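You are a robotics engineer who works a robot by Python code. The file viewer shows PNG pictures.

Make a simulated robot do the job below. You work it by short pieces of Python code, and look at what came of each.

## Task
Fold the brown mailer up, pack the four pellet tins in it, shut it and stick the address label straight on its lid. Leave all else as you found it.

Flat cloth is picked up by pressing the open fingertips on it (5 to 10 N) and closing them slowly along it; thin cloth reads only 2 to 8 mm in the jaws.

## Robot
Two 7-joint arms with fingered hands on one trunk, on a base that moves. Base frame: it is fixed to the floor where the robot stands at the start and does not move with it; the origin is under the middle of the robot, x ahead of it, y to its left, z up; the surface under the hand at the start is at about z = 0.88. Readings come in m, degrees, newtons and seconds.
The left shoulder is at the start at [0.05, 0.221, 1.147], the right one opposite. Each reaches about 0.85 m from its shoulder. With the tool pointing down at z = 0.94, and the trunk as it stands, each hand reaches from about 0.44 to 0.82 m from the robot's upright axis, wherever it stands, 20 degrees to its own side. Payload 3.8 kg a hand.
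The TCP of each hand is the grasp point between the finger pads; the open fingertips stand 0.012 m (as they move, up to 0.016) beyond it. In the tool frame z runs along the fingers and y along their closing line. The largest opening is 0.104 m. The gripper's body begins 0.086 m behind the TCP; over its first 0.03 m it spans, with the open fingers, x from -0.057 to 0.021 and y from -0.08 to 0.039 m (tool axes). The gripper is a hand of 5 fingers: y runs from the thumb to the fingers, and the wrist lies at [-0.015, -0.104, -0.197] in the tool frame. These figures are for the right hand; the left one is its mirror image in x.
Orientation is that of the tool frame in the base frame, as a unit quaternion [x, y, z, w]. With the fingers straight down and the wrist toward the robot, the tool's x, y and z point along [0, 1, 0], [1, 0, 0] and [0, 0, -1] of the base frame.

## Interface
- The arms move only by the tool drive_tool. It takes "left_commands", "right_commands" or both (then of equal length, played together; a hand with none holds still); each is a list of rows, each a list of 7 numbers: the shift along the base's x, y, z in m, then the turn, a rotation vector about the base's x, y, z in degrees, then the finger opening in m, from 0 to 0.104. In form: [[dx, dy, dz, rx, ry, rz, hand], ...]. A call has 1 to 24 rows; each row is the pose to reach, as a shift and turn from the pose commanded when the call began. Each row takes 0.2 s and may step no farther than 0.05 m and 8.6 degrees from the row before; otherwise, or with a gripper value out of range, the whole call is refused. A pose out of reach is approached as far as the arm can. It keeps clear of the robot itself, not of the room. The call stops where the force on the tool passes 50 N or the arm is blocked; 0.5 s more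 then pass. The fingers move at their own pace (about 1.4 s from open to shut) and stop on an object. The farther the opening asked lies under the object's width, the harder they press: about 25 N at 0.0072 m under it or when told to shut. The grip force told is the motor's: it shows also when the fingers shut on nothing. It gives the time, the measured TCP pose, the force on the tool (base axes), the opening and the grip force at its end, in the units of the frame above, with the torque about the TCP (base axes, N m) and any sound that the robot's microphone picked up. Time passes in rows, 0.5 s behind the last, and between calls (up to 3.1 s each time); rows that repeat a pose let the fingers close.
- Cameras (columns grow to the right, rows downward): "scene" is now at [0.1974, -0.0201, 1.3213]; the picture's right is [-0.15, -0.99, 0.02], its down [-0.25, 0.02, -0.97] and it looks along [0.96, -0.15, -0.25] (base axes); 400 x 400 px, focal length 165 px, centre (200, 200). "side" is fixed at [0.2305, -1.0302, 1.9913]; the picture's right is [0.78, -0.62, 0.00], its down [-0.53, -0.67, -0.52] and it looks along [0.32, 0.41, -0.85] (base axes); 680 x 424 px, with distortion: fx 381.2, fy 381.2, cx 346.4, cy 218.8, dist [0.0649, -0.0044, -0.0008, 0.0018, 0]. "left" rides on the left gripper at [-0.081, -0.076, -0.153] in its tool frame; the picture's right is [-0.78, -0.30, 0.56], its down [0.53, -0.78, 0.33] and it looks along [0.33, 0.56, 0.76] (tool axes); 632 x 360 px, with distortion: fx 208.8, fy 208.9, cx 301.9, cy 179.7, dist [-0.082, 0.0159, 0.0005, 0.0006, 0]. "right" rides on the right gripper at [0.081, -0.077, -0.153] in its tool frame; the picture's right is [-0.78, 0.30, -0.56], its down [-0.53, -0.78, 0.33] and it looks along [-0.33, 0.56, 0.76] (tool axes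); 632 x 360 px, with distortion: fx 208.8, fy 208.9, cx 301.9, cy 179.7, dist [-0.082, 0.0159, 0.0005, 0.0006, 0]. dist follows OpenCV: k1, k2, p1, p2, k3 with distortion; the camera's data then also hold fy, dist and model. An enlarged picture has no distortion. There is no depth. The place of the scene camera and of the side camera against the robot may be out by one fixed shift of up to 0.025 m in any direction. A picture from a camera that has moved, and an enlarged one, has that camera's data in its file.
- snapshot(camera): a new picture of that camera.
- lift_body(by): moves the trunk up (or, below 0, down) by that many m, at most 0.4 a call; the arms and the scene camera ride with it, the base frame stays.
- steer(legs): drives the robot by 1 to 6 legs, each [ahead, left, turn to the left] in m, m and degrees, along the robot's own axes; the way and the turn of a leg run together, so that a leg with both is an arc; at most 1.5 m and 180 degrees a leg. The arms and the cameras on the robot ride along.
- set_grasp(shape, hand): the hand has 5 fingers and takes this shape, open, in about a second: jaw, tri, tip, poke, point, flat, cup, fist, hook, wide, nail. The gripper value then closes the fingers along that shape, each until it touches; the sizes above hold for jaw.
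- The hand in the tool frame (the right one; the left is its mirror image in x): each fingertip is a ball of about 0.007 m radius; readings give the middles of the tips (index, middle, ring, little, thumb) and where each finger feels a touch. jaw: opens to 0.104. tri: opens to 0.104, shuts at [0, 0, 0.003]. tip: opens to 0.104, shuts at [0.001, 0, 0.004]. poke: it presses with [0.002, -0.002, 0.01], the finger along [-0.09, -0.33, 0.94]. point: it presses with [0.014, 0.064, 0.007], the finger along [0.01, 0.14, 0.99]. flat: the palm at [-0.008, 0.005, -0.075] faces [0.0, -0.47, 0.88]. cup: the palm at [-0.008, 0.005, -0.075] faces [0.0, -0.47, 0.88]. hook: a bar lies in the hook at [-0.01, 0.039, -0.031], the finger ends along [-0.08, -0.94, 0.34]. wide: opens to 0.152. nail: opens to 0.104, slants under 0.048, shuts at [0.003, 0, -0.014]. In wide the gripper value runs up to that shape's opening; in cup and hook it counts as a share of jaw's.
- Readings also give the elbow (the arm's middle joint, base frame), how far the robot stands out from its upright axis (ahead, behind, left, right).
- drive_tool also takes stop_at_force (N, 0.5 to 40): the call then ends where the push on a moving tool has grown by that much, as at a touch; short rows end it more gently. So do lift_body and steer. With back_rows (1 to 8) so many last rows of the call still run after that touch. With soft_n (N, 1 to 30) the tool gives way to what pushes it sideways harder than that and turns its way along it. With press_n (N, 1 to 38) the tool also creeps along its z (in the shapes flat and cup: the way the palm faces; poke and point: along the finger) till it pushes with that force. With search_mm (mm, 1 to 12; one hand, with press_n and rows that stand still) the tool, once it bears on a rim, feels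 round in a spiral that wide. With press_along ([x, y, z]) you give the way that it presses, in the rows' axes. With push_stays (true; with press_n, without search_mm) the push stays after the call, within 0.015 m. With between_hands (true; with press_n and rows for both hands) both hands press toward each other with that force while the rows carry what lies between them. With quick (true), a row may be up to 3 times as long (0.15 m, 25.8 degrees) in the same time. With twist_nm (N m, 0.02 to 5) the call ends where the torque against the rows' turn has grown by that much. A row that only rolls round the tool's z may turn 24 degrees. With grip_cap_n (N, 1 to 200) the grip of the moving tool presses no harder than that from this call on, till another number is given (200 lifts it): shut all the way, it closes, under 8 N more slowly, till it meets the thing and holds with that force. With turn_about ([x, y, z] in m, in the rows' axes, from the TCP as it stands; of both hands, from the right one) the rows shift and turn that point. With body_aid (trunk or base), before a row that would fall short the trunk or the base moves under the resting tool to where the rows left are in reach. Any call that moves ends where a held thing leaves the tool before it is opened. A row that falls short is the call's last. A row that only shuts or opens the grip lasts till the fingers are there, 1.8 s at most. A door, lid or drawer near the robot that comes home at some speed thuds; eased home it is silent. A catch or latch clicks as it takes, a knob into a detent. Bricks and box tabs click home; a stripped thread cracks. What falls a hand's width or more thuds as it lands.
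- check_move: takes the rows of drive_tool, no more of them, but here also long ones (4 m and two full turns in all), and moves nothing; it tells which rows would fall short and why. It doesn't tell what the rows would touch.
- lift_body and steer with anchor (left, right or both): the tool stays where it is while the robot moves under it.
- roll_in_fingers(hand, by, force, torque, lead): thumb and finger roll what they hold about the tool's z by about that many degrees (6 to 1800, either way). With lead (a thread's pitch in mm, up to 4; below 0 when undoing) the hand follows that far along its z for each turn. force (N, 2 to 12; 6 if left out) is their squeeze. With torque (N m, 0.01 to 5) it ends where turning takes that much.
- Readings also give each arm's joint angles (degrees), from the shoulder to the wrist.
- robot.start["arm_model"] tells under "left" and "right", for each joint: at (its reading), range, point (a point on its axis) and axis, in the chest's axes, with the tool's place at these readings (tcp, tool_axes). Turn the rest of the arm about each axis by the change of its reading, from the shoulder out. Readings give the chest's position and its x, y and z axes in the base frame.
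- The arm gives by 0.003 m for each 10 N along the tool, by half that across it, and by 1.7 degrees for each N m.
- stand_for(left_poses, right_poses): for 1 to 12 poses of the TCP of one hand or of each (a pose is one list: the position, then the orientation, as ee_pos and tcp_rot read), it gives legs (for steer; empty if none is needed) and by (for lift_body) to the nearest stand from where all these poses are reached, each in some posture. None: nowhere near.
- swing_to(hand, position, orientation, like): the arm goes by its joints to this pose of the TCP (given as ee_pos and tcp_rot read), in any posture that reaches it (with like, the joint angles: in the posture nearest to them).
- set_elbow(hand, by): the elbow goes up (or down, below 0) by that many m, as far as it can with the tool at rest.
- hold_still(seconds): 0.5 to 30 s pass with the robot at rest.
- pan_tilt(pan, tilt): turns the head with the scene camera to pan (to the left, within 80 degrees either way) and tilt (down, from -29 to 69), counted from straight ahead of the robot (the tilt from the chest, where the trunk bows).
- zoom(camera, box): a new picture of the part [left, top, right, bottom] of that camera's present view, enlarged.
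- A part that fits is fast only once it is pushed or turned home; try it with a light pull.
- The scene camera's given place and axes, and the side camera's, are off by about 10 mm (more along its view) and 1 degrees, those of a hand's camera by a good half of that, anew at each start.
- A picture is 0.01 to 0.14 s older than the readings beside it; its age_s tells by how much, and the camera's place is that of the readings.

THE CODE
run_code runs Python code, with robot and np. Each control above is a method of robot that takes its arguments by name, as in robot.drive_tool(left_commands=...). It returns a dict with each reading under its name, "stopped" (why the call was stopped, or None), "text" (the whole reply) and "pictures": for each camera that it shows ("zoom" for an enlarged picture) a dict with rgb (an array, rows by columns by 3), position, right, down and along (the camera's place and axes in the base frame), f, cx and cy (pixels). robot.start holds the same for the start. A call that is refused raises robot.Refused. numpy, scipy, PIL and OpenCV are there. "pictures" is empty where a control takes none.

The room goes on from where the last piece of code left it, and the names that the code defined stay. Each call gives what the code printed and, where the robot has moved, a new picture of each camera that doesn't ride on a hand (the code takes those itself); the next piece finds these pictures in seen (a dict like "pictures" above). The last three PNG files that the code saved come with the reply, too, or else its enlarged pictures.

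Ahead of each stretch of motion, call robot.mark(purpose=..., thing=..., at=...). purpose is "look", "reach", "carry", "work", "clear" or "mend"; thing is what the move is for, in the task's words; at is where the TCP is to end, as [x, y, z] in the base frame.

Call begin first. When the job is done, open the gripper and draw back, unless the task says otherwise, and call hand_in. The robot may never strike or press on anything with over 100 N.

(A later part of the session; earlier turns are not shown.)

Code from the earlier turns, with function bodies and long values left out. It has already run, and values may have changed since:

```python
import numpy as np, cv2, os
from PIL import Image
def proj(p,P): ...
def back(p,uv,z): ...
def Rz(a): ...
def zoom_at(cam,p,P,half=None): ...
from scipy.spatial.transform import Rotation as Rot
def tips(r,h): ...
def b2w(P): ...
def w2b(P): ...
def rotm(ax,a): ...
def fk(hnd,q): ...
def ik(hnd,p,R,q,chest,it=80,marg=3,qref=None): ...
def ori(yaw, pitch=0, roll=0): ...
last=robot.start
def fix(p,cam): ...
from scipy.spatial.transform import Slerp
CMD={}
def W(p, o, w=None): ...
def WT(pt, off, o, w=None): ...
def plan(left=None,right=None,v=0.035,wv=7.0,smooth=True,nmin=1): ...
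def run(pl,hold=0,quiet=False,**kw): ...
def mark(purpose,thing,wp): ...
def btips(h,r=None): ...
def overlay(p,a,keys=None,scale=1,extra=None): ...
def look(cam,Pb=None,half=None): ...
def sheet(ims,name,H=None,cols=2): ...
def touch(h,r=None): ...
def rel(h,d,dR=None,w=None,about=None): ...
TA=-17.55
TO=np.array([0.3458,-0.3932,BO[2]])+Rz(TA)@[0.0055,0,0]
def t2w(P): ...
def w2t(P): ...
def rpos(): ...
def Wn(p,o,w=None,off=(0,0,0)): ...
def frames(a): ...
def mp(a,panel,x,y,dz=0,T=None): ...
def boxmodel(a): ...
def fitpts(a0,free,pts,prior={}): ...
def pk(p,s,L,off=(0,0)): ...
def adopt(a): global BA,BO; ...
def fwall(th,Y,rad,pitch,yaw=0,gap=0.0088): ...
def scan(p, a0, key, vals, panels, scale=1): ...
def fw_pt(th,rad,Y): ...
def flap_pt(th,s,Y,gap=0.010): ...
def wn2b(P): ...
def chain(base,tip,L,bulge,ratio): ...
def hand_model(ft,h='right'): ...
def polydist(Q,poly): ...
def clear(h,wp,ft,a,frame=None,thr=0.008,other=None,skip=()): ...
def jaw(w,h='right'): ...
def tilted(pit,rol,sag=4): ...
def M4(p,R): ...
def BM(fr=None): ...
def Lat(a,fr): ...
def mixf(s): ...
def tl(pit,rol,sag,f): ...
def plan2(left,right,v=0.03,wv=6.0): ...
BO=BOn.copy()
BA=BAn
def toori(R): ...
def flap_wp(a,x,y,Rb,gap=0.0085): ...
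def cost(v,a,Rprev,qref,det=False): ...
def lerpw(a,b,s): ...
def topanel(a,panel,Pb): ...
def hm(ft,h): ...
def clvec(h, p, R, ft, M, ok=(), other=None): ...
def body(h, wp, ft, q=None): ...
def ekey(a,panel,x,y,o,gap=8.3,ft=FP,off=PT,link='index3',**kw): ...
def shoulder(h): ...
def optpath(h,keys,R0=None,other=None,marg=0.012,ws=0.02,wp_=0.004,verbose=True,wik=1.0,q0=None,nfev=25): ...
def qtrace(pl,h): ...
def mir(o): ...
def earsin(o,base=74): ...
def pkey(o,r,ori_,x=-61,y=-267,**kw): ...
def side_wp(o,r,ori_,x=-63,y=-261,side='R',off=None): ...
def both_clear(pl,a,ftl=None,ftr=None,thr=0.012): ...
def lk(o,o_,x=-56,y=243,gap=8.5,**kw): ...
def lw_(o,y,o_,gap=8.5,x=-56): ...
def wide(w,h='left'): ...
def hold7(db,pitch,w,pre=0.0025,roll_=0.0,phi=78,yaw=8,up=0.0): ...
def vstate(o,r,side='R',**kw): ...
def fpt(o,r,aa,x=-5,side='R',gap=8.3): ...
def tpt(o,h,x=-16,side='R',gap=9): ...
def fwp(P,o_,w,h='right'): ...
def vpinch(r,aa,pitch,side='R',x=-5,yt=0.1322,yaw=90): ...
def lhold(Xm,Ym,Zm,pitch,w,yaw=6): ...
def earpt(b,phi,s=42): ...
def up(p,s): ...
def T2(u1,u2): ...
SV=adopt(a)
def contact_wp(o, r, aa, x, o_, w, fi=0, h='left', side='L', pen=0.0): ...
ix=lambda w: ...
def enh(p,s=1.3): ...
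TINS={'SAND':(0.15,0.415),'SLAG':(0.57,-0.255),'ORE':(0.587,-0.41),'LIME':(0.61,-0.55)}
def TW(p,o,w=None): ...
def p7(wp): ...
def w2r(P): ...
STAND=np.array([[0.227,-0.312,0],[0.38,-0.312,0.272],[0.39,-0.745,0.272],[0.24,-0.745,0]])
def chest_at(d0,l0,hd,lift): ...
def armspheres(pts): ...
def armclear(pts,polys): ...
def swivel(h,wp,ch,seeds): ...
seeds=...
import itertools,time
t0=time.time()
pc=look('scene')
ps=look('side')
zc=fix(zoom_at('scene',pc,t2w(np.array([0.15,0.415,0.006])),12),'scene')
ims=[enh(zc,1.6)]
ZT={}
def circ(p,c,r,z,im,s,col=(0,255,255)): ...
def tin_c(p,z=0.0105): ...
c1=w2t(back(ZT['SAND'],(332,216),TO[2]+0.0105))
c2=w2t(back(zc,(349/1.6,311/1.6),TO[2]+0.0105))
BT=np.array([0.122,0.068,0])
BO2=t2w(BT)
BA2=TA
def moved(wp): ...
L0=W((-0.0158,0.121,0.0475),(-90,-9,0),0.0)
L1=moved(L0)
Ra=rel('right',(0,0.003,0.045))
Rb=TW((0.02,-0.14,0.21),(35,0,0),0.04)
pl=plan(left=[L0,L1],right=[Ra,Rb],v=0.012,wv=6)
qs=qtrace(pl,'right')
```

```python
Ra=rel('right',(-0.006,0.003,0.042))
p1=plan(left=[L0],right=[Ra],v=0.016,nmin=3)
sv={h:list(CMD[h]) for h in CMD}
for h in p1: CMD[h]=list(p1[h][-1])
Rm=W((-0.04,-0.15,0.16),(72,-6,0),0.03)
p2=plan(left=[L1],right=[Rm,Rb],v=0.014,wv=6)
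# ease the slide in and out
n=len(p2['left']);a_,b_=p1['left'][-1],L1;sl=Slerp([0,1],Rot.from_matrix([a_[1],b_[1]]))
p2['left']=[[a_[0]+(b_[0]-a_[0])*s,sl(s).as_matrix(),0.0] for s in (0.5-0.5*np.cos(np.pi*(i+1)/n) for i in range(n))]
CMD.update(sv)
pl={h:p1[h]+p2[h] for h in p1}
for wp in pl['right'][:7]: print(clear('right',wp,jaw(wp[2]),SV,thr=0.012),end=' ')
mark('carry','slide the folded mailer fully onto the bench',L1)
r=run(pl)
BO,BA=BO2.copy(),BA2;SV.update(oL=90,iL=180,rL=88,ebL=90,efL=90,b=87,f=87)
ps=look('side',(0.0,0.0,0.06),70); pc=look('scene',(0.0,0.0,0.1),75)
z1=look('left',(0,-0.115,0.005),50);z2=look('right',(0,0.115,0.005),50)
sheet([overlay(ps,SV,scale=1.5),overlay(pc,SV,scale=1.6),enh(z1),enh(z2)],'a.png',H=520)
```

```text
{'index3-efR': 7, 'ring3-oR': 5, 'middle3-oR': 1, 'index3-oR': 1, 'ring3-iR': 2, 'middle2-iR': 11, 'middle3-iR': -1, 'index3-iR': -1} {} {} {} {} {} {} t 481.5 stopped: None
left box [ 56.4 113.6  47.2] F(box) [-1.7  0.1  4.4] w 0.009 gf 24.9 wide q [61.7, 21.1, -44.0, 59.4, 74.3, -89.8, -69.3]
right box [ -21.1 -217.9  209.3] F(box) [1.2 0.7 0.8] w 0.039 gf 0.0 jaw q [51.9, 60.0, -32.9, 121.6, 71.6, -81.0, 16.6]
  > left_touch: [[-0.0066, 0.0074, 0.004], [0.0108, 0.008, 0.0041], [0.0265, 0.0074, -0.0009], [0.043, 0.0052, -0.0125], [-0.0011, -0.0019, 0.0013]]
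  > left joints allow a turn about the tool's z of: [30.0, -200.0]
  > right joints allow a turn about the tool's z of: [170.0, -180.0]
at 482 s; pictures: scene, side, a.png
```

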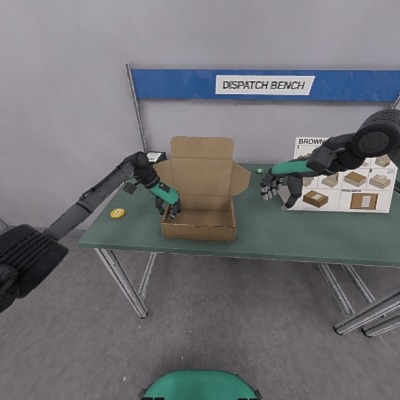

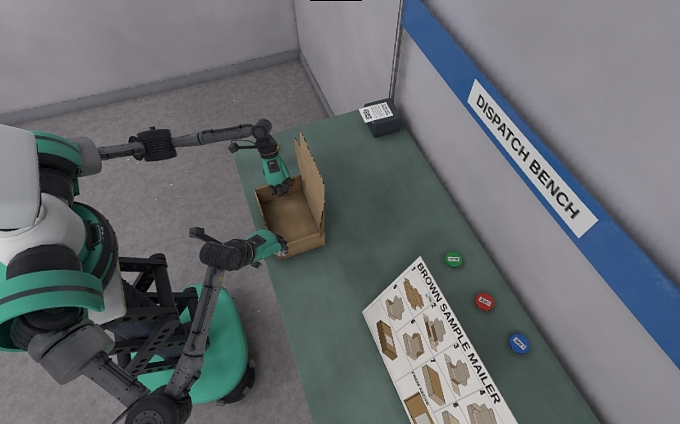

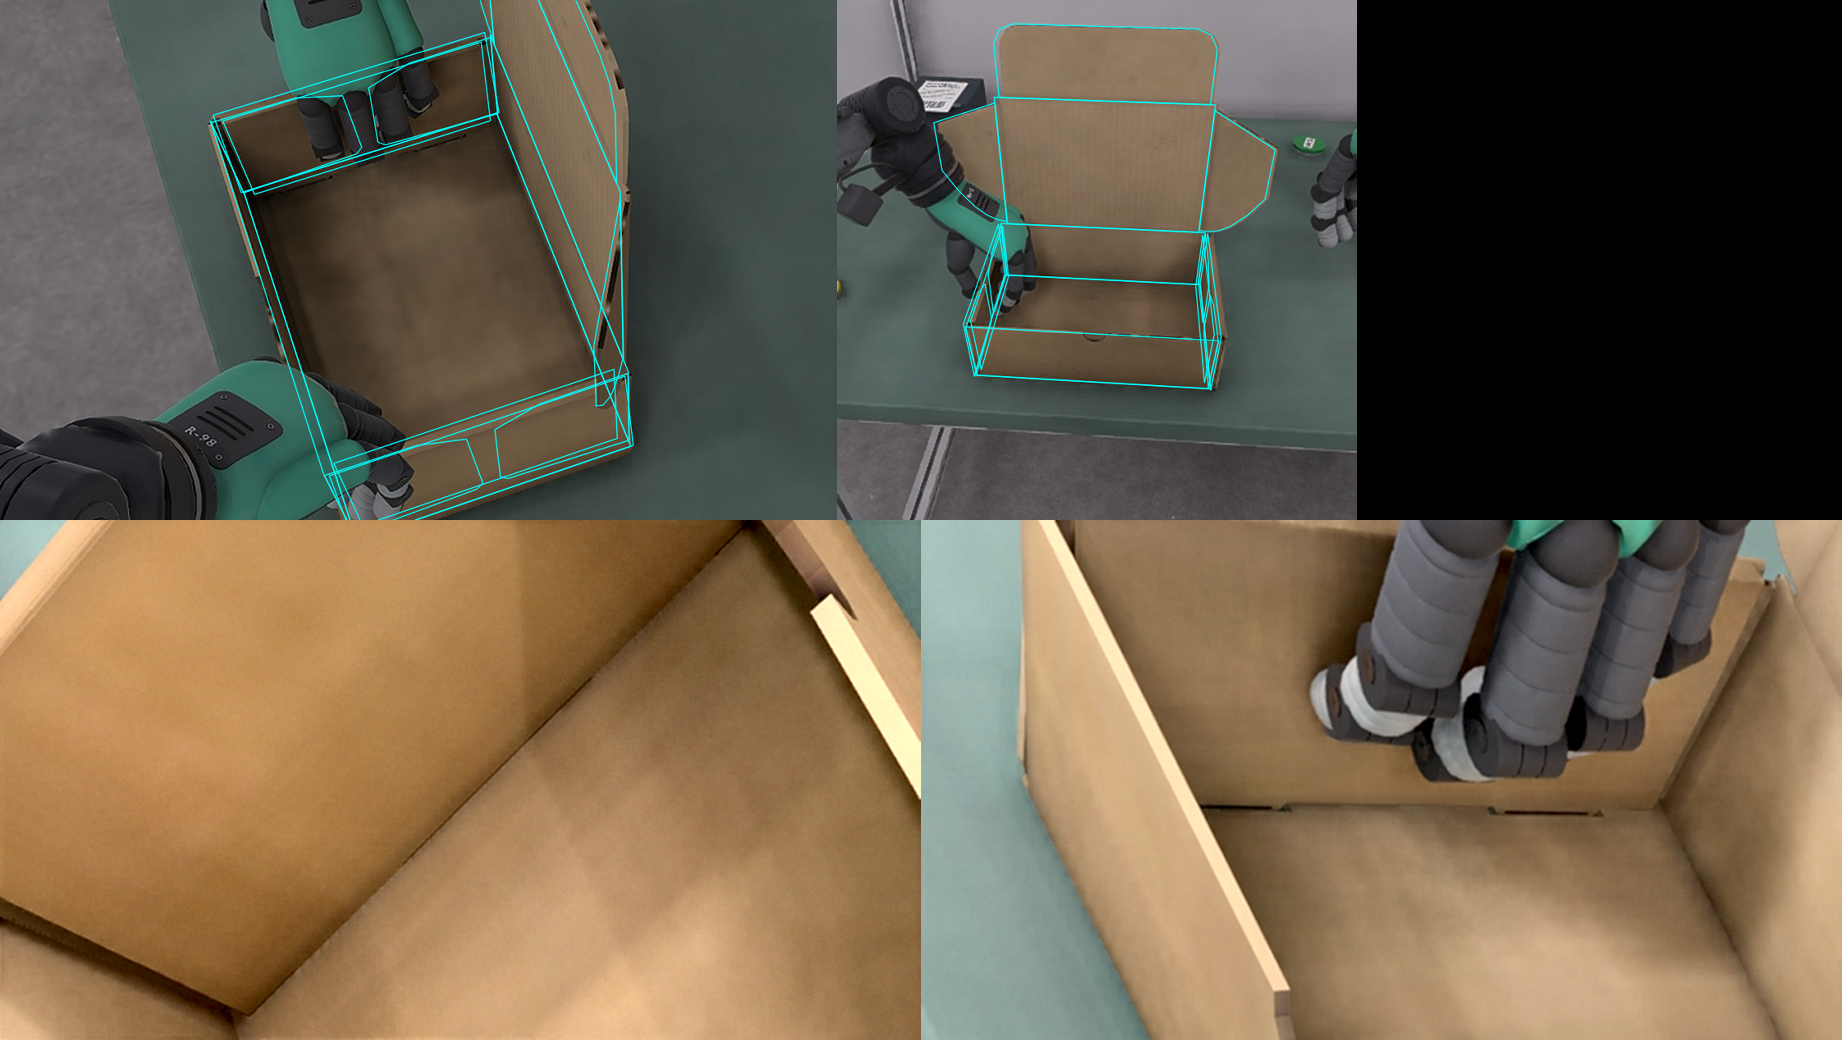

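```python
print(touch('left'),np.round(btips('left')*1000,1)); 
tl=np.array([t for t in touch('left') if t is not None])/1000; yw=(tl[:2,1].mean()+tl[-1,1])/2; print('wall centre',yw)
oP=(-90,-9,0); midL=(jaw(0.022,'left')[0]+jaw(0.022,'left')[1])/2
k0=rel('left',(0,0,0.001),w=0.022)
k1=WT((-0.012,yw-0.0150,0.072),midL,oP,0.022); k2=WT((-0.008,yw-0.012,0.0945),midL,oP,0.022); k3=WT((-0.006,yw-0.002,0.0945),midL,oP,0.022)
mark('reach','top of the left side wall of the mailer',k3)
pl=plan(left=[k0],nmin=2); sv=list(CMD['left']);CMD['left']=list(pl['left'][-1]);pl['left']+=plan(left=[k1,k2,k3],v=0.016)['left'];CMD['left']=sv
r=run(pl); print(np.round(btips('left')*1000,1))
z2=look('right',(0,0.115,0.04),50);z3=look('left',(-0.01,0.117,0.08),70)
sheet([enh(z2),enh(z3)],'a.png',H=480)
```

```text
[[-23.6, 113.1, 42.2], [-6.2, 112.4, 42.0], [9.5, 112.2, 47.0], [26.0, 112.6, 58.7], [-18.1, 121.8, 46.2]] [[-22.8 108.3  42.8]
 [ -5.9 107.7  42.7]
 [ 10.8 107.3  46.3]
 [ 25.3 106.3  58.1]
 [-17.6 126.3  47.4]]
wall centre 0.11727499999999999
t 485.4 stopped: None
left box [-10.  133.2  98.9] F(box) [ 0.1 -0.1  0.3] w 0.0231 gf 0.0 wide q [66.4, 21.7, -42.1, 59.3, 75.3, -95.1, -67.8]
  > left joints allow a turn about the tool's z of: [30.0, -150.0]
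[[-16.6 115.3  93.6]
 [  1.5 117.2  92.1]
 [ 17.8 114.5  96.6]
 [ 32.  111.9 108.8]
 [-10.7 152.   99. ]]
at 485 s; pictures: scene, side, a.png
```

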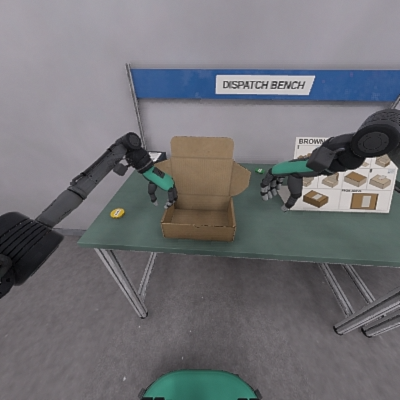

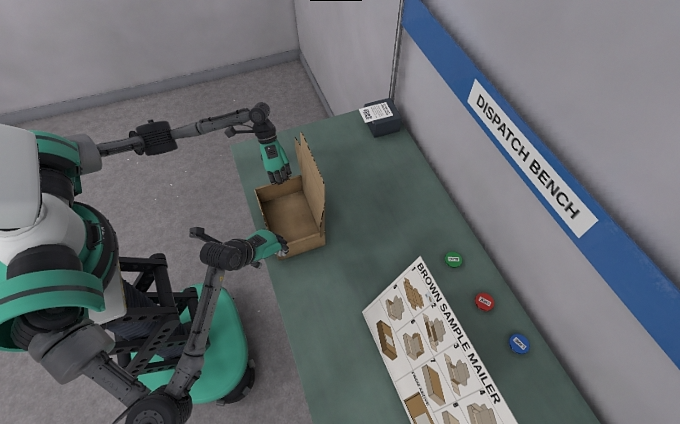

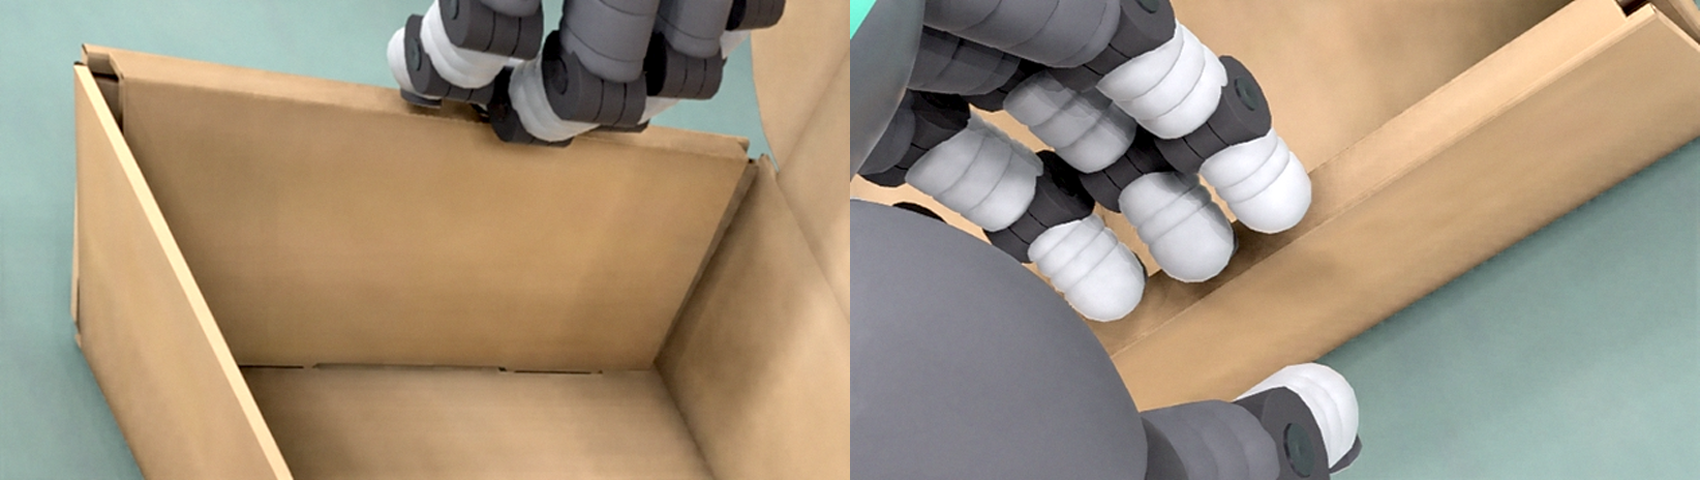

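```python
zpre=z2
k4=rel('left',(0,-0.0025,-0.003)); k5=rel('left',(0,-0.002,-0.021))
mark('work','press the left side wall of the mailer down home',k5)
r=run(plan(left=[k4,k5],v=0.004),stop_at_force=27)
if not r['stopped']: CMD['left']=[k5[0],k5[1],0.022]
print(np.round(btips('left')*1000,1),touch('left'))
z2=look('right',(0,0.115,0.04),50)
sheet([enh(zpre),enh(z2)],'a.png',H=480)
# plan the way to the yellow tin
def tin_wp(h,c,yaw,z=0.0118,w=0.08,roll=0,pitch=-1):
    off=np.array([0.002 if h=='left' else -0.002,0,0]);R=ori(yaw,pitch,roll)
    return TW(np.array([c[0],c[1],z])-R@off,R,w)
S0=rel('left',(-0.006,0.01,0.05),w=0.03)
S1=TW((0.105,0.31,0.115),(-50,-4,0),0.065); S2=tin_wp('left',TINS['SAND'],-12,0.065); S3=tin_wp('left',TINS['SAND'],-12)
pl=plan(left=[S0,S1,S2,S3]);qtrace(pl,'left')
for wp in pl['left']: print(np.round(w2t(wp[0])*1000),clear('left',wp,jaw(wp[2],'left'),SV,thr=0.012))
```

```text
resync left [-0.4 -5.9 12.9] 1.0
t 487.1 stopped: None
left box [ -8.9 124.5  93. ] F(box) [ 0.1 -2.4 24.8] w 0.0214 gf 0.0 wide q [65.7, 20.9, -42.0, 58.4, 75.3, -93.8, -68.6]
  > left_touch: [[-0.0108, 0.0106, 0.0096], -, -, -, -]
  > left joints allow a turn about the tool's z of: [30.0, -150.0]
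[[-14.7 114.5  89.5]
 [  2.1 106.4  86. ]
 [ 18.8 105.7  91. ]
 [ 33.  103.2 103.3]
 [ -9.6 143.3  92.9]] [[-19.7, 115.4, 82.0], None, None, None, None]
left 15 rows worst 0.0 qmin [ 46  22 -42  60  55 -97 -67] qmax [ 68  42 -28  78  76 -60 -10] end [ 46  40 -29  67  55 -60 -12] maxstep 6.0
[109. 204. 121.] {}
[106. 213. 130.] {}
[104. 226. 129.] {}
[103. 243. 127.] {}
[103. 261. 124.] {}
[103. 281. 121.] {}
[104. 299. 117.] {}
[106. 316. 114.] {}
[113. 337. 109.] {}
[122. 359. 102.] {}
[133. 380.  94.] {}
[142. 397.  84.] {}
[147. 406.  71.] {}
[147. 407.  50.] {}
[147. 407.  12.] {'ring3-bench': 3, 'middle3-bench': -1, 'thumb3-bench': 2, 'index3-bench': 0}
at 487 s; pictures: scene, side, a.png
```

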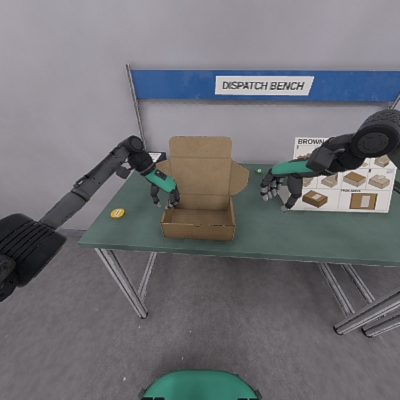

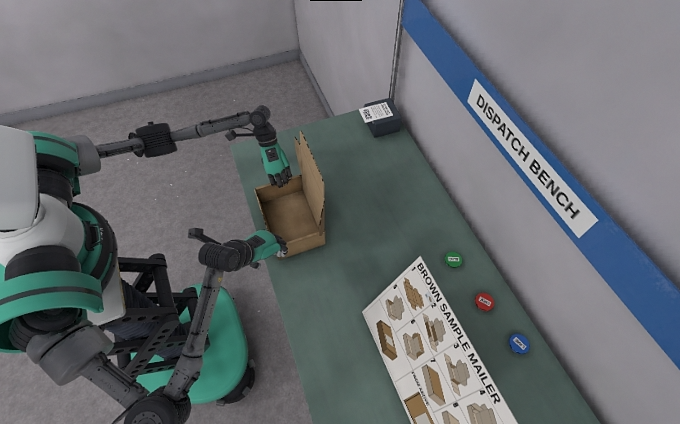

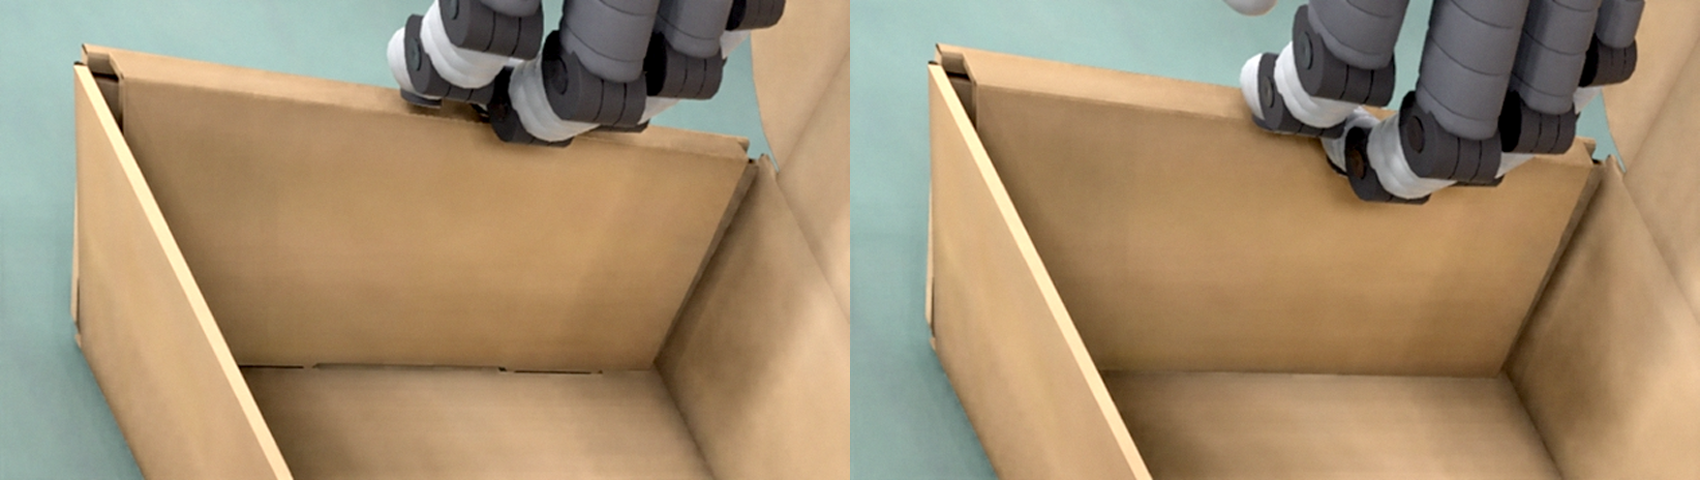

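```python
S0=rel('left',(-0.003,-0.003,0.036),w=0.024); S0b=rel('left',(-0.006,0.012,0.052),dR=(0,0,4),w=0.03)
S2=tin_wp('left',TINS['SAND'],-12,0.055)
mark('reach','yellow pellet tin (SAND)',S3)
r=run(plan(left=[S0,S0b,S1,S2],v=0.03,wv=7),grip_cap_n=10)
pl_=look('left');z=fix(zoom_at('left',pl_,t2w(np.array([*TINS['SAND'],0.01])),70),'left')
im=enh(z,1.5);circ(z,TINS['SAND'],0.0265,0.0105,im,1.5);print(tin_c(z))
z2=look('right',(0,0.115,0.04),50)
sheet([im,enh(z2)],'a.png',H=480);print(np.round(w2t(tips(last,'left'))*1000,1))
```

```text
t 490.3 stopped: None
left box [ 25.2 339.3  54.1] F(box) [-0.1  0.3  0.3] w 0.0806 gf 0.0 wide q [47.4, 42.3, -28.2, 71.9, 56.0, -65.7, -9.2]
  > left joints allow a turn about the tool's z of: [50.0, -120.0]
(array([0.1499, 0.4088]), array([13.8, 33.8]))
[[192.  390.7  49.2]
 [195.2 408.   49.5]
 [200.4 424.8  52.6]
 [199.9 438.7  66.7]
 [100.4 417.3  52. ]]
at 490 s; pictures: scene, side, a.png
```

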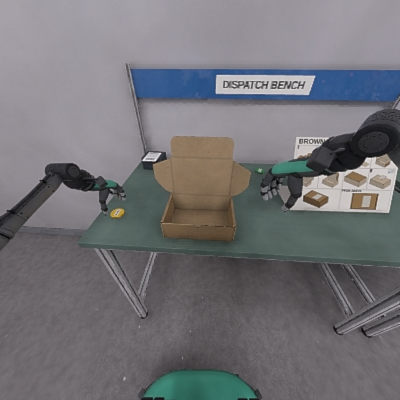

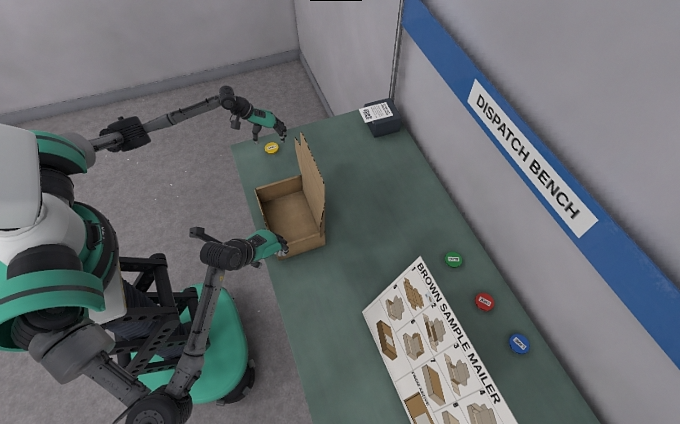

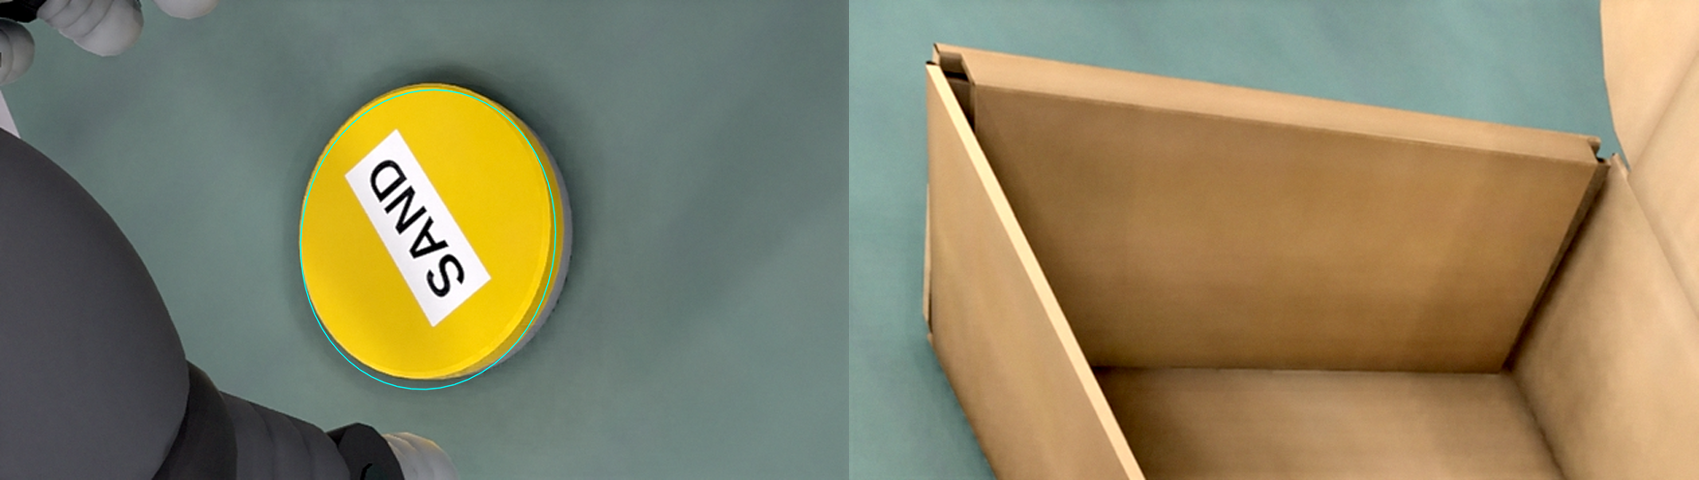

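```python
TINS['SAND']=(0.149,0.4088)
S3=tin_wp('left',TINS['SAND'],-12,0.0118,w=0.074,pitch=0.5)
pl=plan(left=[S3],v=0.016); S4=[S3[0],S3[1],0.04]; pl['left']+=[S4]
r=run(pl,hold=3,grip_cap_n=10); print(np.round(w2t(tips(last,'left'))*1000,1),touch('left'))
pl_=look('left');z=fix(zoom_at('left',pl_,t2w(np.array([*TINS['SAND'],0.01])),80),'left');Image.fromarray(enh(z,1.5)).save('a.png')
D1=TW((0.135,0.385,0.085),(-18,0,0));D2=W((-0.015,0.17,0.135),(-38,0,0));D3=W((-0.008,0.055,0.095),(-48,0.5,0));D4=W((-0.007,0.043,0.05),(-50,0.5,0));D5=W((-0.007,0.043,0.0138),(-50,0.5,0))
pl=plan(left=[rel('left',(0,0,0.025)),D1,D2,D3,D4,D5],v=0.03);qtrace(pl,'left')
for wp in pl['left']: print(np.round(w2b(wp[0])*1000),clear('left',wp,jaw(0.06,'left'),SV,thr=0.016))
```

```text
t 492.6 stopped: None
left box [ 23.7 339.1  12.1] F(box) [-0.5  0.6  5.4] w 0.0445 gf 9.9 wide q [43.4, 41.0, -27.9, 69.5, 55.7, -59.2, -11.5]
  > left_mean force: [-1.65, 1.04, 5.28]
  > left_touch: [[-0.0057, 0.0231, 0.0035], [0.0094, 0.0242, 0.0037], -, -, [-0.0009, -0.0323, 0.0069]]
  > right_mean force: [-0.04, 0.29, 0.31]
  > left joints allow a turn about the tool's z of: [40.0, -120.0]
[[170.5 394.8   8.8]
 [176.3 412.4   7.9]
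 [172.6 429.8  12.1]
 [177.9 444.2  23.8]
 [112.  413.2   8.7]] [[45.1, 328.7, 8.9], [49.3, 343.2, 8.7], None, None, [-8.0, 345.0, 4.9]]
left 15 rows worst 0.0 qmin [ 46  22 -44  71  56 -78 -22] qmax [ 53  44 -27  91  63 -62 -11] end [ 48  22 -44  78  57 -65 -22] maxstep 4.0
[ 26. 339.  41.] {}
[ 19. 328.  70.] {}
[ 11. 312.  89.] {}
[  4. 290. 103.] {}
[ -3. 263. 116.] {}
[ -9. 232. 126.] {}
[-13. 201. 132.] {}
[-15. 171. 135.] {}
[-15. 141. 132.] {}
[-13. 108. 124.] {}
[-10.  78. 112.] {}
[-8. 57. 98.] {}
[-7. 47. 75.] {}
[-7. 43. 43.] {}
[-7. 43. 14.] {'ring3-base': 5, 'middle3-base': 1, 'index2-base': 16, 'middle2-base': 13, 'thumb3-base': 1, 'index3-base': 1, 'ring3-bench': 7, 'middle3-bench': 3, 'middle2-bench': 15, 'thumb3-bench': 3, 'index3-bench': 3}
at 493 s; pictures: scene, side, a.png
```

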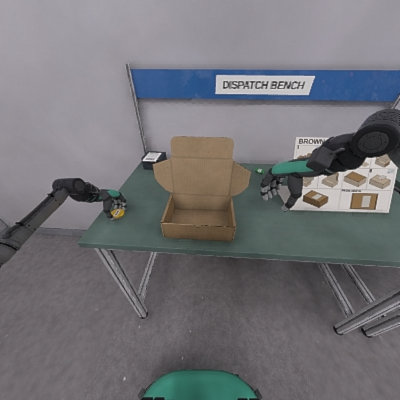

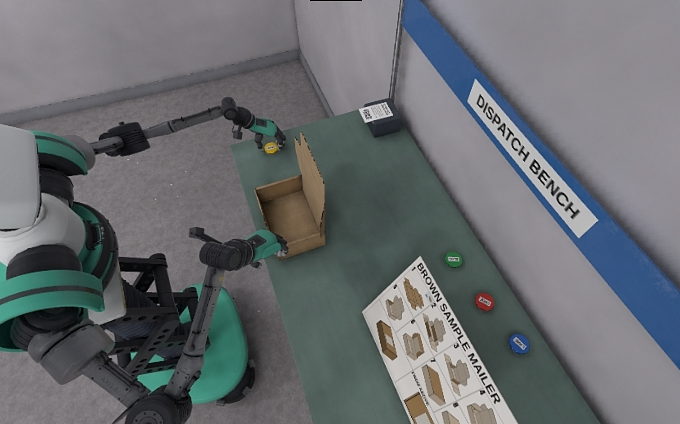

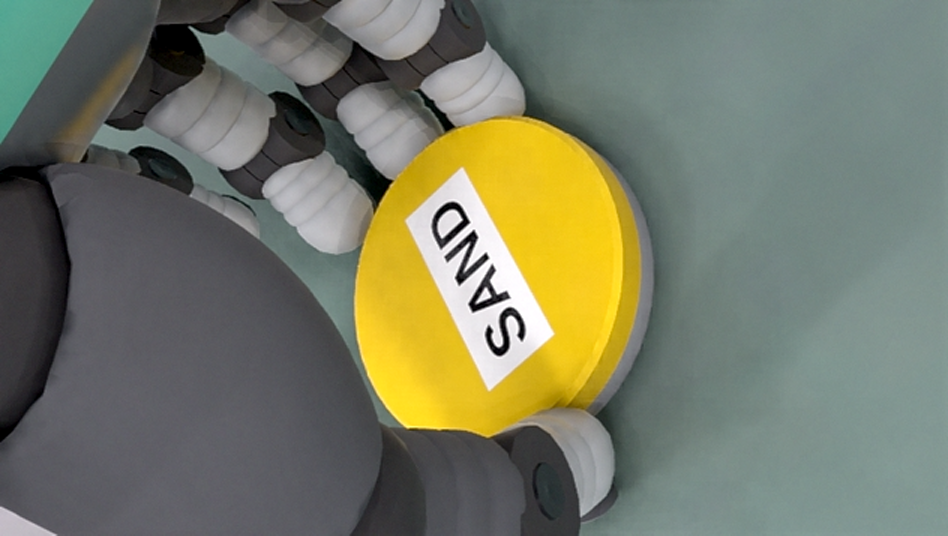

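```python
D4=W((-0.004,0.042,0.05),(-50,0.5,0));D5=W((-0.004,0.042,0.022),(-50,0.5,0));D6=W((-0.004,0.042,0.0145),(-50,0.5,0))
pl=plan(left=[rel('left',(0,0,0.008))],nmin=1);sv=list(CMD['left']);CMD['left']=list(pl['left'][-1])
pl['left']+=plan(left=[rel('left',(0,0,0.025)),D1,D2,D3,D4,D5],v=0.028)['left'];pl['left']+=[[D6[0],D6[1],0.04]];CMD['left']=sv
mark('carry','yellow pellet tin (SAND) into the mailer',D6)
r=run(pl); print(np.round(btips('left')*1000,1),touch('left'))
z=look('left',(-0.004,0.042,0.01),80);z2=look('right',(0,0.04,0.02),60);sheet([enh(z),enh(z2)],'a.png',H=480)
```

```text
t 496.6 stopped: None
left box [-6.1 40.6 16.6] F(box) [-0.6  0.5  8. ] w 0.0435 gf 10.3 wide q [48.5, 22.0, -43.6, 78.1, 57.1, -65.1, -21.6]
  > left_touch: [[-0.0041, 0.0205, 0.0041], [0.0093, 0.0243, 0.0035], [0.0236, 0.0179, 0.0021], -, [0.0016, -0.0279, 0.0029]]
  > left joints allow a turn about the tool's z of: [60.0, -150.0]
[[  6.6  17.2  13.5]
 [ 21.3  25.9  12.6]
 [ 29.   41.9  16.8]
 [ 42.   50.1  28.7]
 [-26.2  66.7  13.1]] [[4.0, 22.2, 12.9], [16.7, 27.9, 13.6], [23.5, 42.0, 14.9], None, [-22.7, 63.0, 13.3]]
at 497 s; pictures: scene, side, a.png
```

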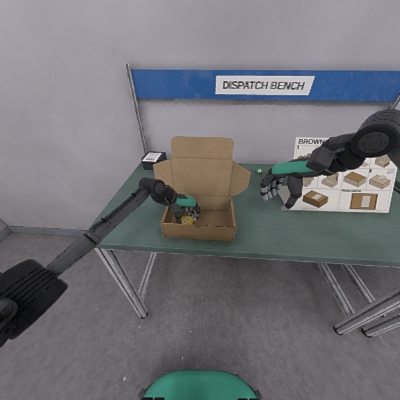

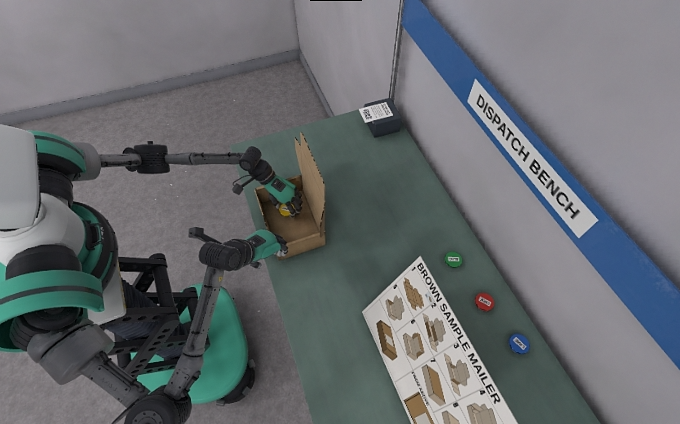

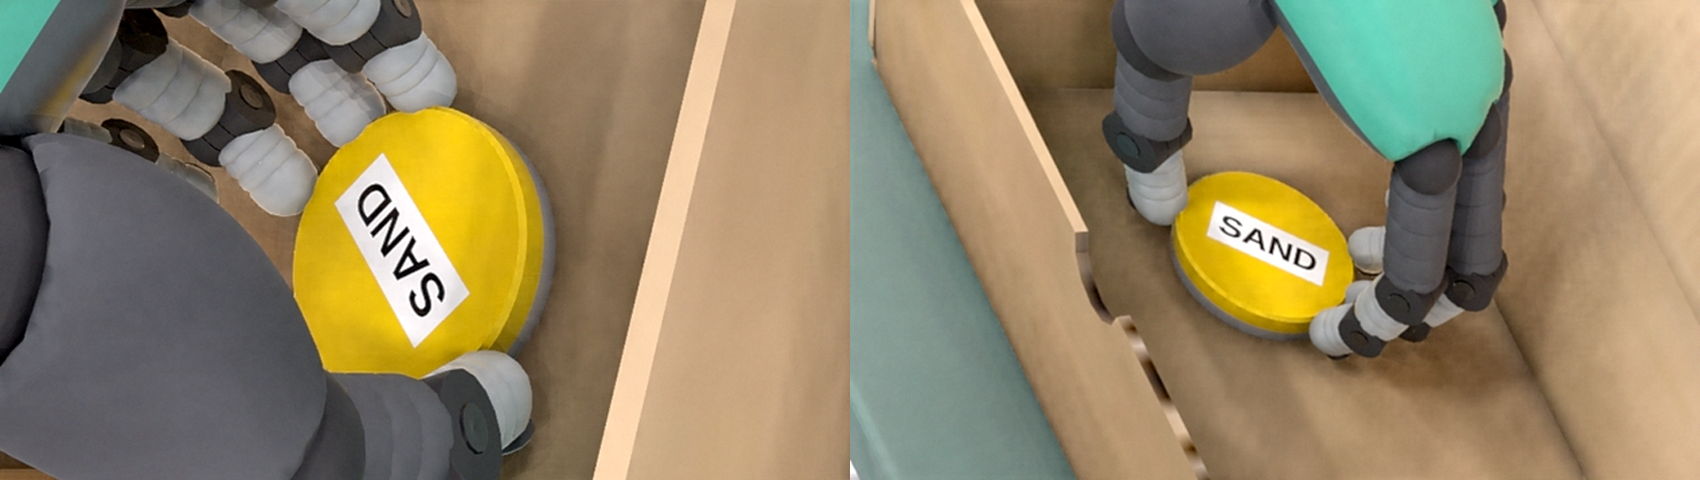

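```python
WALL=np.array([[0.695,0.5,0],[0.695,-1.0,0],[0.695,-1.0,0.8],[0.695,0.5,0.8]])
def boxpolys(a): return {k:w2t(b2w(v)) for k,v in boxmodel(a).items() if k in('f','b','l','t','dL','dR','oL','oR','iL','iR')}
def dense(start,wps,v=0.03,wv=6.5,h='right'):
    sv=CMD[h];CMD[h]=list(start)
    try: return plan(**{h:wps},v=v,wv=wv)[h]
    finally: CMD[h]=sv
def simpath(h,seq,q,ch,a=None,verbose=False):
    BP=boxpolys(a or SV);out=[];qs=[]
    for p,R,w in seq:
        q,e,pts=ik(h,p,R,q,ch,marg=1);C_,rad,nm=hm(jaw(round(w or 0.06,2),h),h);Q=w2t(p+C_@R.T)
        ca=armclear(pts,[STAND]);chs=(polydist(Q,STAND)-rad).min();cb=min((polydist(Q,P_)-rad).min() for P_ in BP.values());cab=armclear(pts,[BP['l'],BP['t'],BP['dR'],BP['dL']]);cw=0.695-(Q[:,0]+rad).max()
        out.append((e,ca,chs,cb,cab,cw));qs.append(q)
        if verbose: print(np.round(w2t(p)*1000).astype(int),np.round(q).astype(int),'el',np.round(w2t(pts[3])*1000).astype(int),'err %.3f arm %d hand-stand %d hand-box %d arm-box %d wall %d'%(e,*[1000*x for x in(ca,chs,cb,cab,cw)]))
    return np.array(out),np.array(qs)
def swiv(h,p,R,q,ch,deg):
    # turn the elbow about the shoulder-wrist line by deg, along the null space
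    for i in range(int(abs(deg)/3)):
        P,Rr,pts,axs=fk(h,q);J=np.vstack([np.cross(axs,P-pts).T,0.2*axs.T]);n=np.linalg.svd(J)[2][-1]
        ve=sum(n[j]*np.cross(axs[j],pts[3]-pts[j]) for j in range(3));u=pts[5]-pts[1];u/=np.linalg.norm(u);r_=pts[3]-pts[1];r_-=u*(r_@u)
        rate=np.cross(r_,ve)@u/(r_@r_);q=q+np.clip(n*np.sign(deg)*3/rate,-15,15);q,e,_=ik(h,p,R,q,ch,marg=2)
    return q
STN=(-0.20,-0.44,75,0.17);chS=chest_at(*STN)
qR=np.array(last['right_joint angles']);P,Rr,pts,_=fk('right',qR);st=[chS[0]+chS[1]@P,chS[1]@Rr,0.07];print(np.round(w2t(st[0]),3),toori(Rz(-TA)@st[1]))
def trip(n,yaw,roll=0):
    c=TINS[n];return [TW((0.25,-0.17,0.30),((yaw+85)/2,0,0),0.075),TW((c[0]-0.09,0.5*c[1]-0.11,0.24),(yaw,0,roll),0.075),tin_wp('right',c,yaw,0.09,0.075,roll,0.5),tin_wp('right',c,yaw,0.012,0.075,roll,0.5)]
for sw in(0,-30,-60):
    q1=swiv('right',st[0],st[1],qR,chS,sw);print('swivel',sw,np.round(q1),np.round(w2t(ik('right',st[0],st[1],q1,chS)[2][3]),3))
for sw in(0,30,60):
    q1=swiv('right',st[0],st[1],qR,chS,sw);print('swivel',sw,np.round(q1),np.round(w2t(ik('right',st[0],st[1],q1,chS)[2][3]),3))
o,qs=simpath('right',dense(st,trip('LIME',40)),qR,chS,verbose=True)
```

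```text
[ 0.101 -0.058  0.327] [106.5   2.8  -1.8]
swivel 0 [ 52.  60. -33. 122.  72. -81.  17.] [ 0.289 -0.415  0.365]
swivel -30 [ 114.   72. -102.  122.   86.  -58.   21.] [ 0.304 -0.449  0.486]
swivel -60 [ 151.   61. -145.  122.   98.  -42.   21.] [ 0.281 -0.459  0.568]
swivel 0 [ 52.  60. -33. 122.  72. -81.  17.] [ 0.289 -0.415  0.365]
swivel 30 [  37.   34.   -9.  122.   54. -103.    5.] [ 0.215 -0.363  0.267]
swivel 60 [  36.   20.   -2.  122.   42. -113.   -4.] [ 0.158 -0.335  0.238]
[123 -74 324] [ 49  66 -30 125  71 -80  22] el [ 298 -442  375] err 0.000 arm 74 hand-stand 301 hand-box 62 arm-box 235 wall 492
[144 -90 320] [ 45  72 -28 127  71 -78  27] el [ 304 -471  389] err 0.000 arm 82 hand-stand 278 hand-box 42 arm-box 241 wall 481
[ 166 -106  316] [ 41  79 -25 129  72 -75  33] el [ 307 -501  411] err 0.000 arm 100 hand-stand 255 hand-box 32 arm-box 247 wall 467
[ 188 -122  312] [ 37  88 -24 131  74 -70  39] el [ 306 -531  444] err 0.000 arm 130 hand-stand 232 hand-box 38 arm-box 254 wall 445
[ 210 -139  308] [ 34  98 -25 132  76 -64  45] el [ 298 -558  484] err 0.000 arm 170 hand-stand 209 hand-box 51 arm-box 260 wall 423
[ 232 -156  304] [ 35 106 -29 133  77 -60  50] el [ 286 -579  514] err 0.000 arm 203 hand-stand 186 hand-box 71 arm-box 267 wall 400
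[ 254 -173  299] [ 37 112 -33 134  77 -56  53] el [ 274 -595  535] err 0.000 arm 227 hand-stand 162 hand-box 98 arm-box 275 wall 375
[ 278 -191  295] [ 39 118 -39 133  79 -51  51] el [ 259 -612  551] err 0.000 arm 228 hand-stand 135 hand-box 126 arm-box 286 wall 351
[ 303 -209  291] [ 41 122 -44 132  81 -47  48] el [ 247 -626  562] err 0.000 arm 212 hand-stand 107 hand-box 156 arm-box 299 wall 326
[ 328 -227  287] [ 42 125 -49 130  83 -43  45] el [ 236 -637  568] err 0.000 arm 199 hand-stand 78 hand-box 187 arm-box 314 wall 300
[ 354 -245  283] [ 43 128 -53 128  85 -41  41] el [ 228 -645  572] err 0.000 arm 186 hand-stand 49 hand-box 219 arm-box 330 wall 274
[ 380 -263  278] [ 44 129 -57 125  88 -38  37] el [ 223 -651  574] err 0.000 arm 176 hand-stand 20 hand-box 252 arm-box 348 wall 248
[ 405 -281  274] [ 45 130 -61 122  90 -36  33] el [ 219 -656  573] err 0.000 arm 167 hand-stand -7 hand-box 277 arm-box 367 wall 222
[ 430 -300  269] [ 46 131 -64 118  93 -35  28] el [ 217 -659  572] err 0.000 arm 160 hand-stand 5 hand-box 294 arm-box 387 wall 198
[ 453 -319  263] [ 47 131 -67 115  95 -34  24] el [ 216 -663  569] err 0.000 arm 154 hand-stand 21 hand-box 313 arm-box 406 wall 175
[ 474 -339  257] [ 48 131 -70 111  97 -33  21] el [ 216 -665  565] err 0.000 arm 150 hand-stand 39 hand-box 331 arm-box 409 wall 154
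[ 493 -359  251] [ 49 131 -73 108  99 -32  17] el [ 216 -668  560] err 0.000 arm 147 hand-stand 56 hand-box 350 arm-box 409 wall 135
[ 509 -379  243] [ 51 131 -76 105 101 -31  14] el [ 216 -671  556] err 0.000 arm 143 hand-stand 70 hand-box 369 arm-box 409 wall 119
[ 523 -401  234] [ 53 130 -80 102 104 -31   9] el [ 216 -676  548] err 0.000 arm 139 hand-stand 82 hand-box 389 arm-box 409 wall 105
[ 538 -426  222] [ 57 130 -85  98 108 -30   1] el [ 216 -683  535] err 0.000 arm 134 hand-stand 89 hand-box 410 arm-box 409 wall 90
[ 552 -453  206] [ 62 129 -90  93 112 -31  -8] el [ 216 -689  519] err 0.000 arm 126 hand-stand 81 hand-box 433 arm-box 409 wall 75
[ 567 -480  188] [ 68 128 -95  88 116 -31 -16] el [ 218 -693  501] err 0.000 arm 114 hand-stand 74 hand-box 456 arm-box 409 wall 61
[ 580 -506  168] [  74  127 -101   82  120  -32  -24] el [ 221 -695  481] err 0.000 arm 99 hand-stand 70 hand-box 477 arm-box 409 wall 48
[ 591 -527  146] [  80  125 -107   76  123  -33  -32] el [ 225 -694  461] err 0.000 arm 83 hand-stand 69 hand-box 496 arm-box 409 wall 37
[ 599 -543  123] [  86  124 -112   70  125  -34  -38] el [ 229 -690  442] err 0.000 arm 65 hand-stand 71 hand-box 510 arm-box 409 wall 29
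[ 603 -552  100] [  92  122 -118   65  128  -34  -43] el [ 233 -685  426] err 0.000 arm 48 hand-stand 75 hand-box 516 arm-box 409 wall 25
[ 603 -553   74] [  97  121 -124   62  129  -33  -46] el [ 237 -678  411] err 0.000 arm 28 hand-stand 81 hand-box 515 arm-box 409 wall 25
[ 603 -553   44] [ 105  120 -132   57  131  -31  -50] el [ 241 -669  391] err 0.000 arm 6 hand-stand 93 hand-box 514 arm-box 409 wall 25
[ 603 -553   12] [ 116  119 -142   51  133  -31  -55] el [ 244 -656  368] err 0.000 arm -16 hand-stand 103 hand-box 515 arm-box 409 wall 25
at 497 s; pictures: none, as the robot has not moved
```

```python
def best_sw(h,wp,q,ch):
    q,e,pts=ik(h,wp[0],wp[1],q,ch,marg=3,it=200)
    if e>2e-3: return -1,q
    best=(armclear(pts,[STAND]),q)
    for sg in(1,-1):
        qq=q.copy()
        for i in range(25):
            qq=swiv(h,wp[0],wp[1],qq,ch,6*sg);qq,e,pts=ik(h,wp[0],wp[1],qq,ch,marg=3)
            if e>2e-3: break
            c=armclear(pts,[STAND])
            if c>best[0]: best=(c,qq.copy())
            if c<best[0]-0.05: break
    return best
for STN in[(-0.20,-0.44,75,0.17),(-0.195,-0.48,75,0.17),(-0.19,-0.48,80,0.21),(-0.195,-0.48,72,0.21),(-0.185,-0.50,88,0.17),(-0.185,-0.50,88,0.21)]:
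    ch_=chest_at(*STN);print(STN)
    for n,yaws in(('LIME',(-45,-25,35)),('ORE',(-35,)),('SLAG',(-15,))):
        for yaw in yaws:
            c,q=best_sw('right',tin_wp('right',TINS[n],yaw,0.012,0.075,0,0.5),np.array([-20,106,-73,72,83,-20,119]) if yaw<0 else np.array([30,100,-100,66,100,-25,0]),ch_);print('  ',n,yaw,round(c*1000),np.round(q).astype(int))
```

```text
(-0.2, -0.44, 75, 0.17)
   LIME -45 41 [-60 108 -31  64 105 -25 114]
   LIME -25 33 [-53 109 -42  70  72 -10 132]
   LIME 35 34 [-64  99 -42  55  84  38  71]
   ORE -35 13 [  99   88 -145   71   61  -54  116]
   SLAG -15 32 [ 59   7  94  64 -75 -41  21]
(-0.195, -0.48, 75, 0.17)
   LIME -45 43 [-62 111 -25  66 103 -29 117]
   LIME -25 35 [-50 109 -37  72  74 -17 127]
   LIME 35 -1000 [  67  106 -124   68  153  -10  -40]
   ORE -35 17 [  96   82 -145   68   66  -55  118]
   SLAG -15 23 [ 64   7  98  58 -88 -39  31]
(-0.19, -0.48, 80, 0.21)
   LIME -45 47 [-64  96 -15  62  87 -33 122]
   LIME -25 39 [-59 101 -32  68  63 -15 138]
   LIME 35 42 [  37   90 -132   54   80   31   66]
   ORE -35 27 [  86   83 -145   66   69  -47  124]
   SLAG -15 21 [ 54  11  96  57 -79 -39  32]
(-0.195, -0.48, 72, 0.21)
   LIME -45 35 [  80   80 -145   56   80  -42  117]
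   LIME -25 27 [  83   88 -145   64   61  -32  112]
   LIME 35 -1000 [  51   94 -115   65  147   -2  -26]
   ORE -35 21 [  84   68 -145   58   76  -47  120]
   SLAG -15 13 [  63   11  104   45 -104  -34   44]
(-0.185, -0.5, 88, 0.17)
   LIME -45 51 [-18 103 -73  72  96 -26 124]
   LIME -25 41 [-16 104 -81  77  56 -12 149]
   LIME 35 46 [  29   99 -132   64   89   36   63]
   ORE -35 32 [-30 104 -44  76  81 -38 130]
   SLAG -15 10 [  97   83 -145   69   62  -51  114]
(-0.185, -0.5, 88, 0.21)
   LIME -45 51 [-18  95 -70  64  92 -28 125]
   LIME -25 42 [-20  97 -74  70  56 -13 148]
   LIME 35 44 [-64  88 -46  56  96  39  63]
   ORE -35 33 [-58  99 -17  69  79 -38 130]
   SLAG -15 12 [ 41  15  86  61 -60 -49  34]
at 497 s; pictures: none, as the robot has not moved
```

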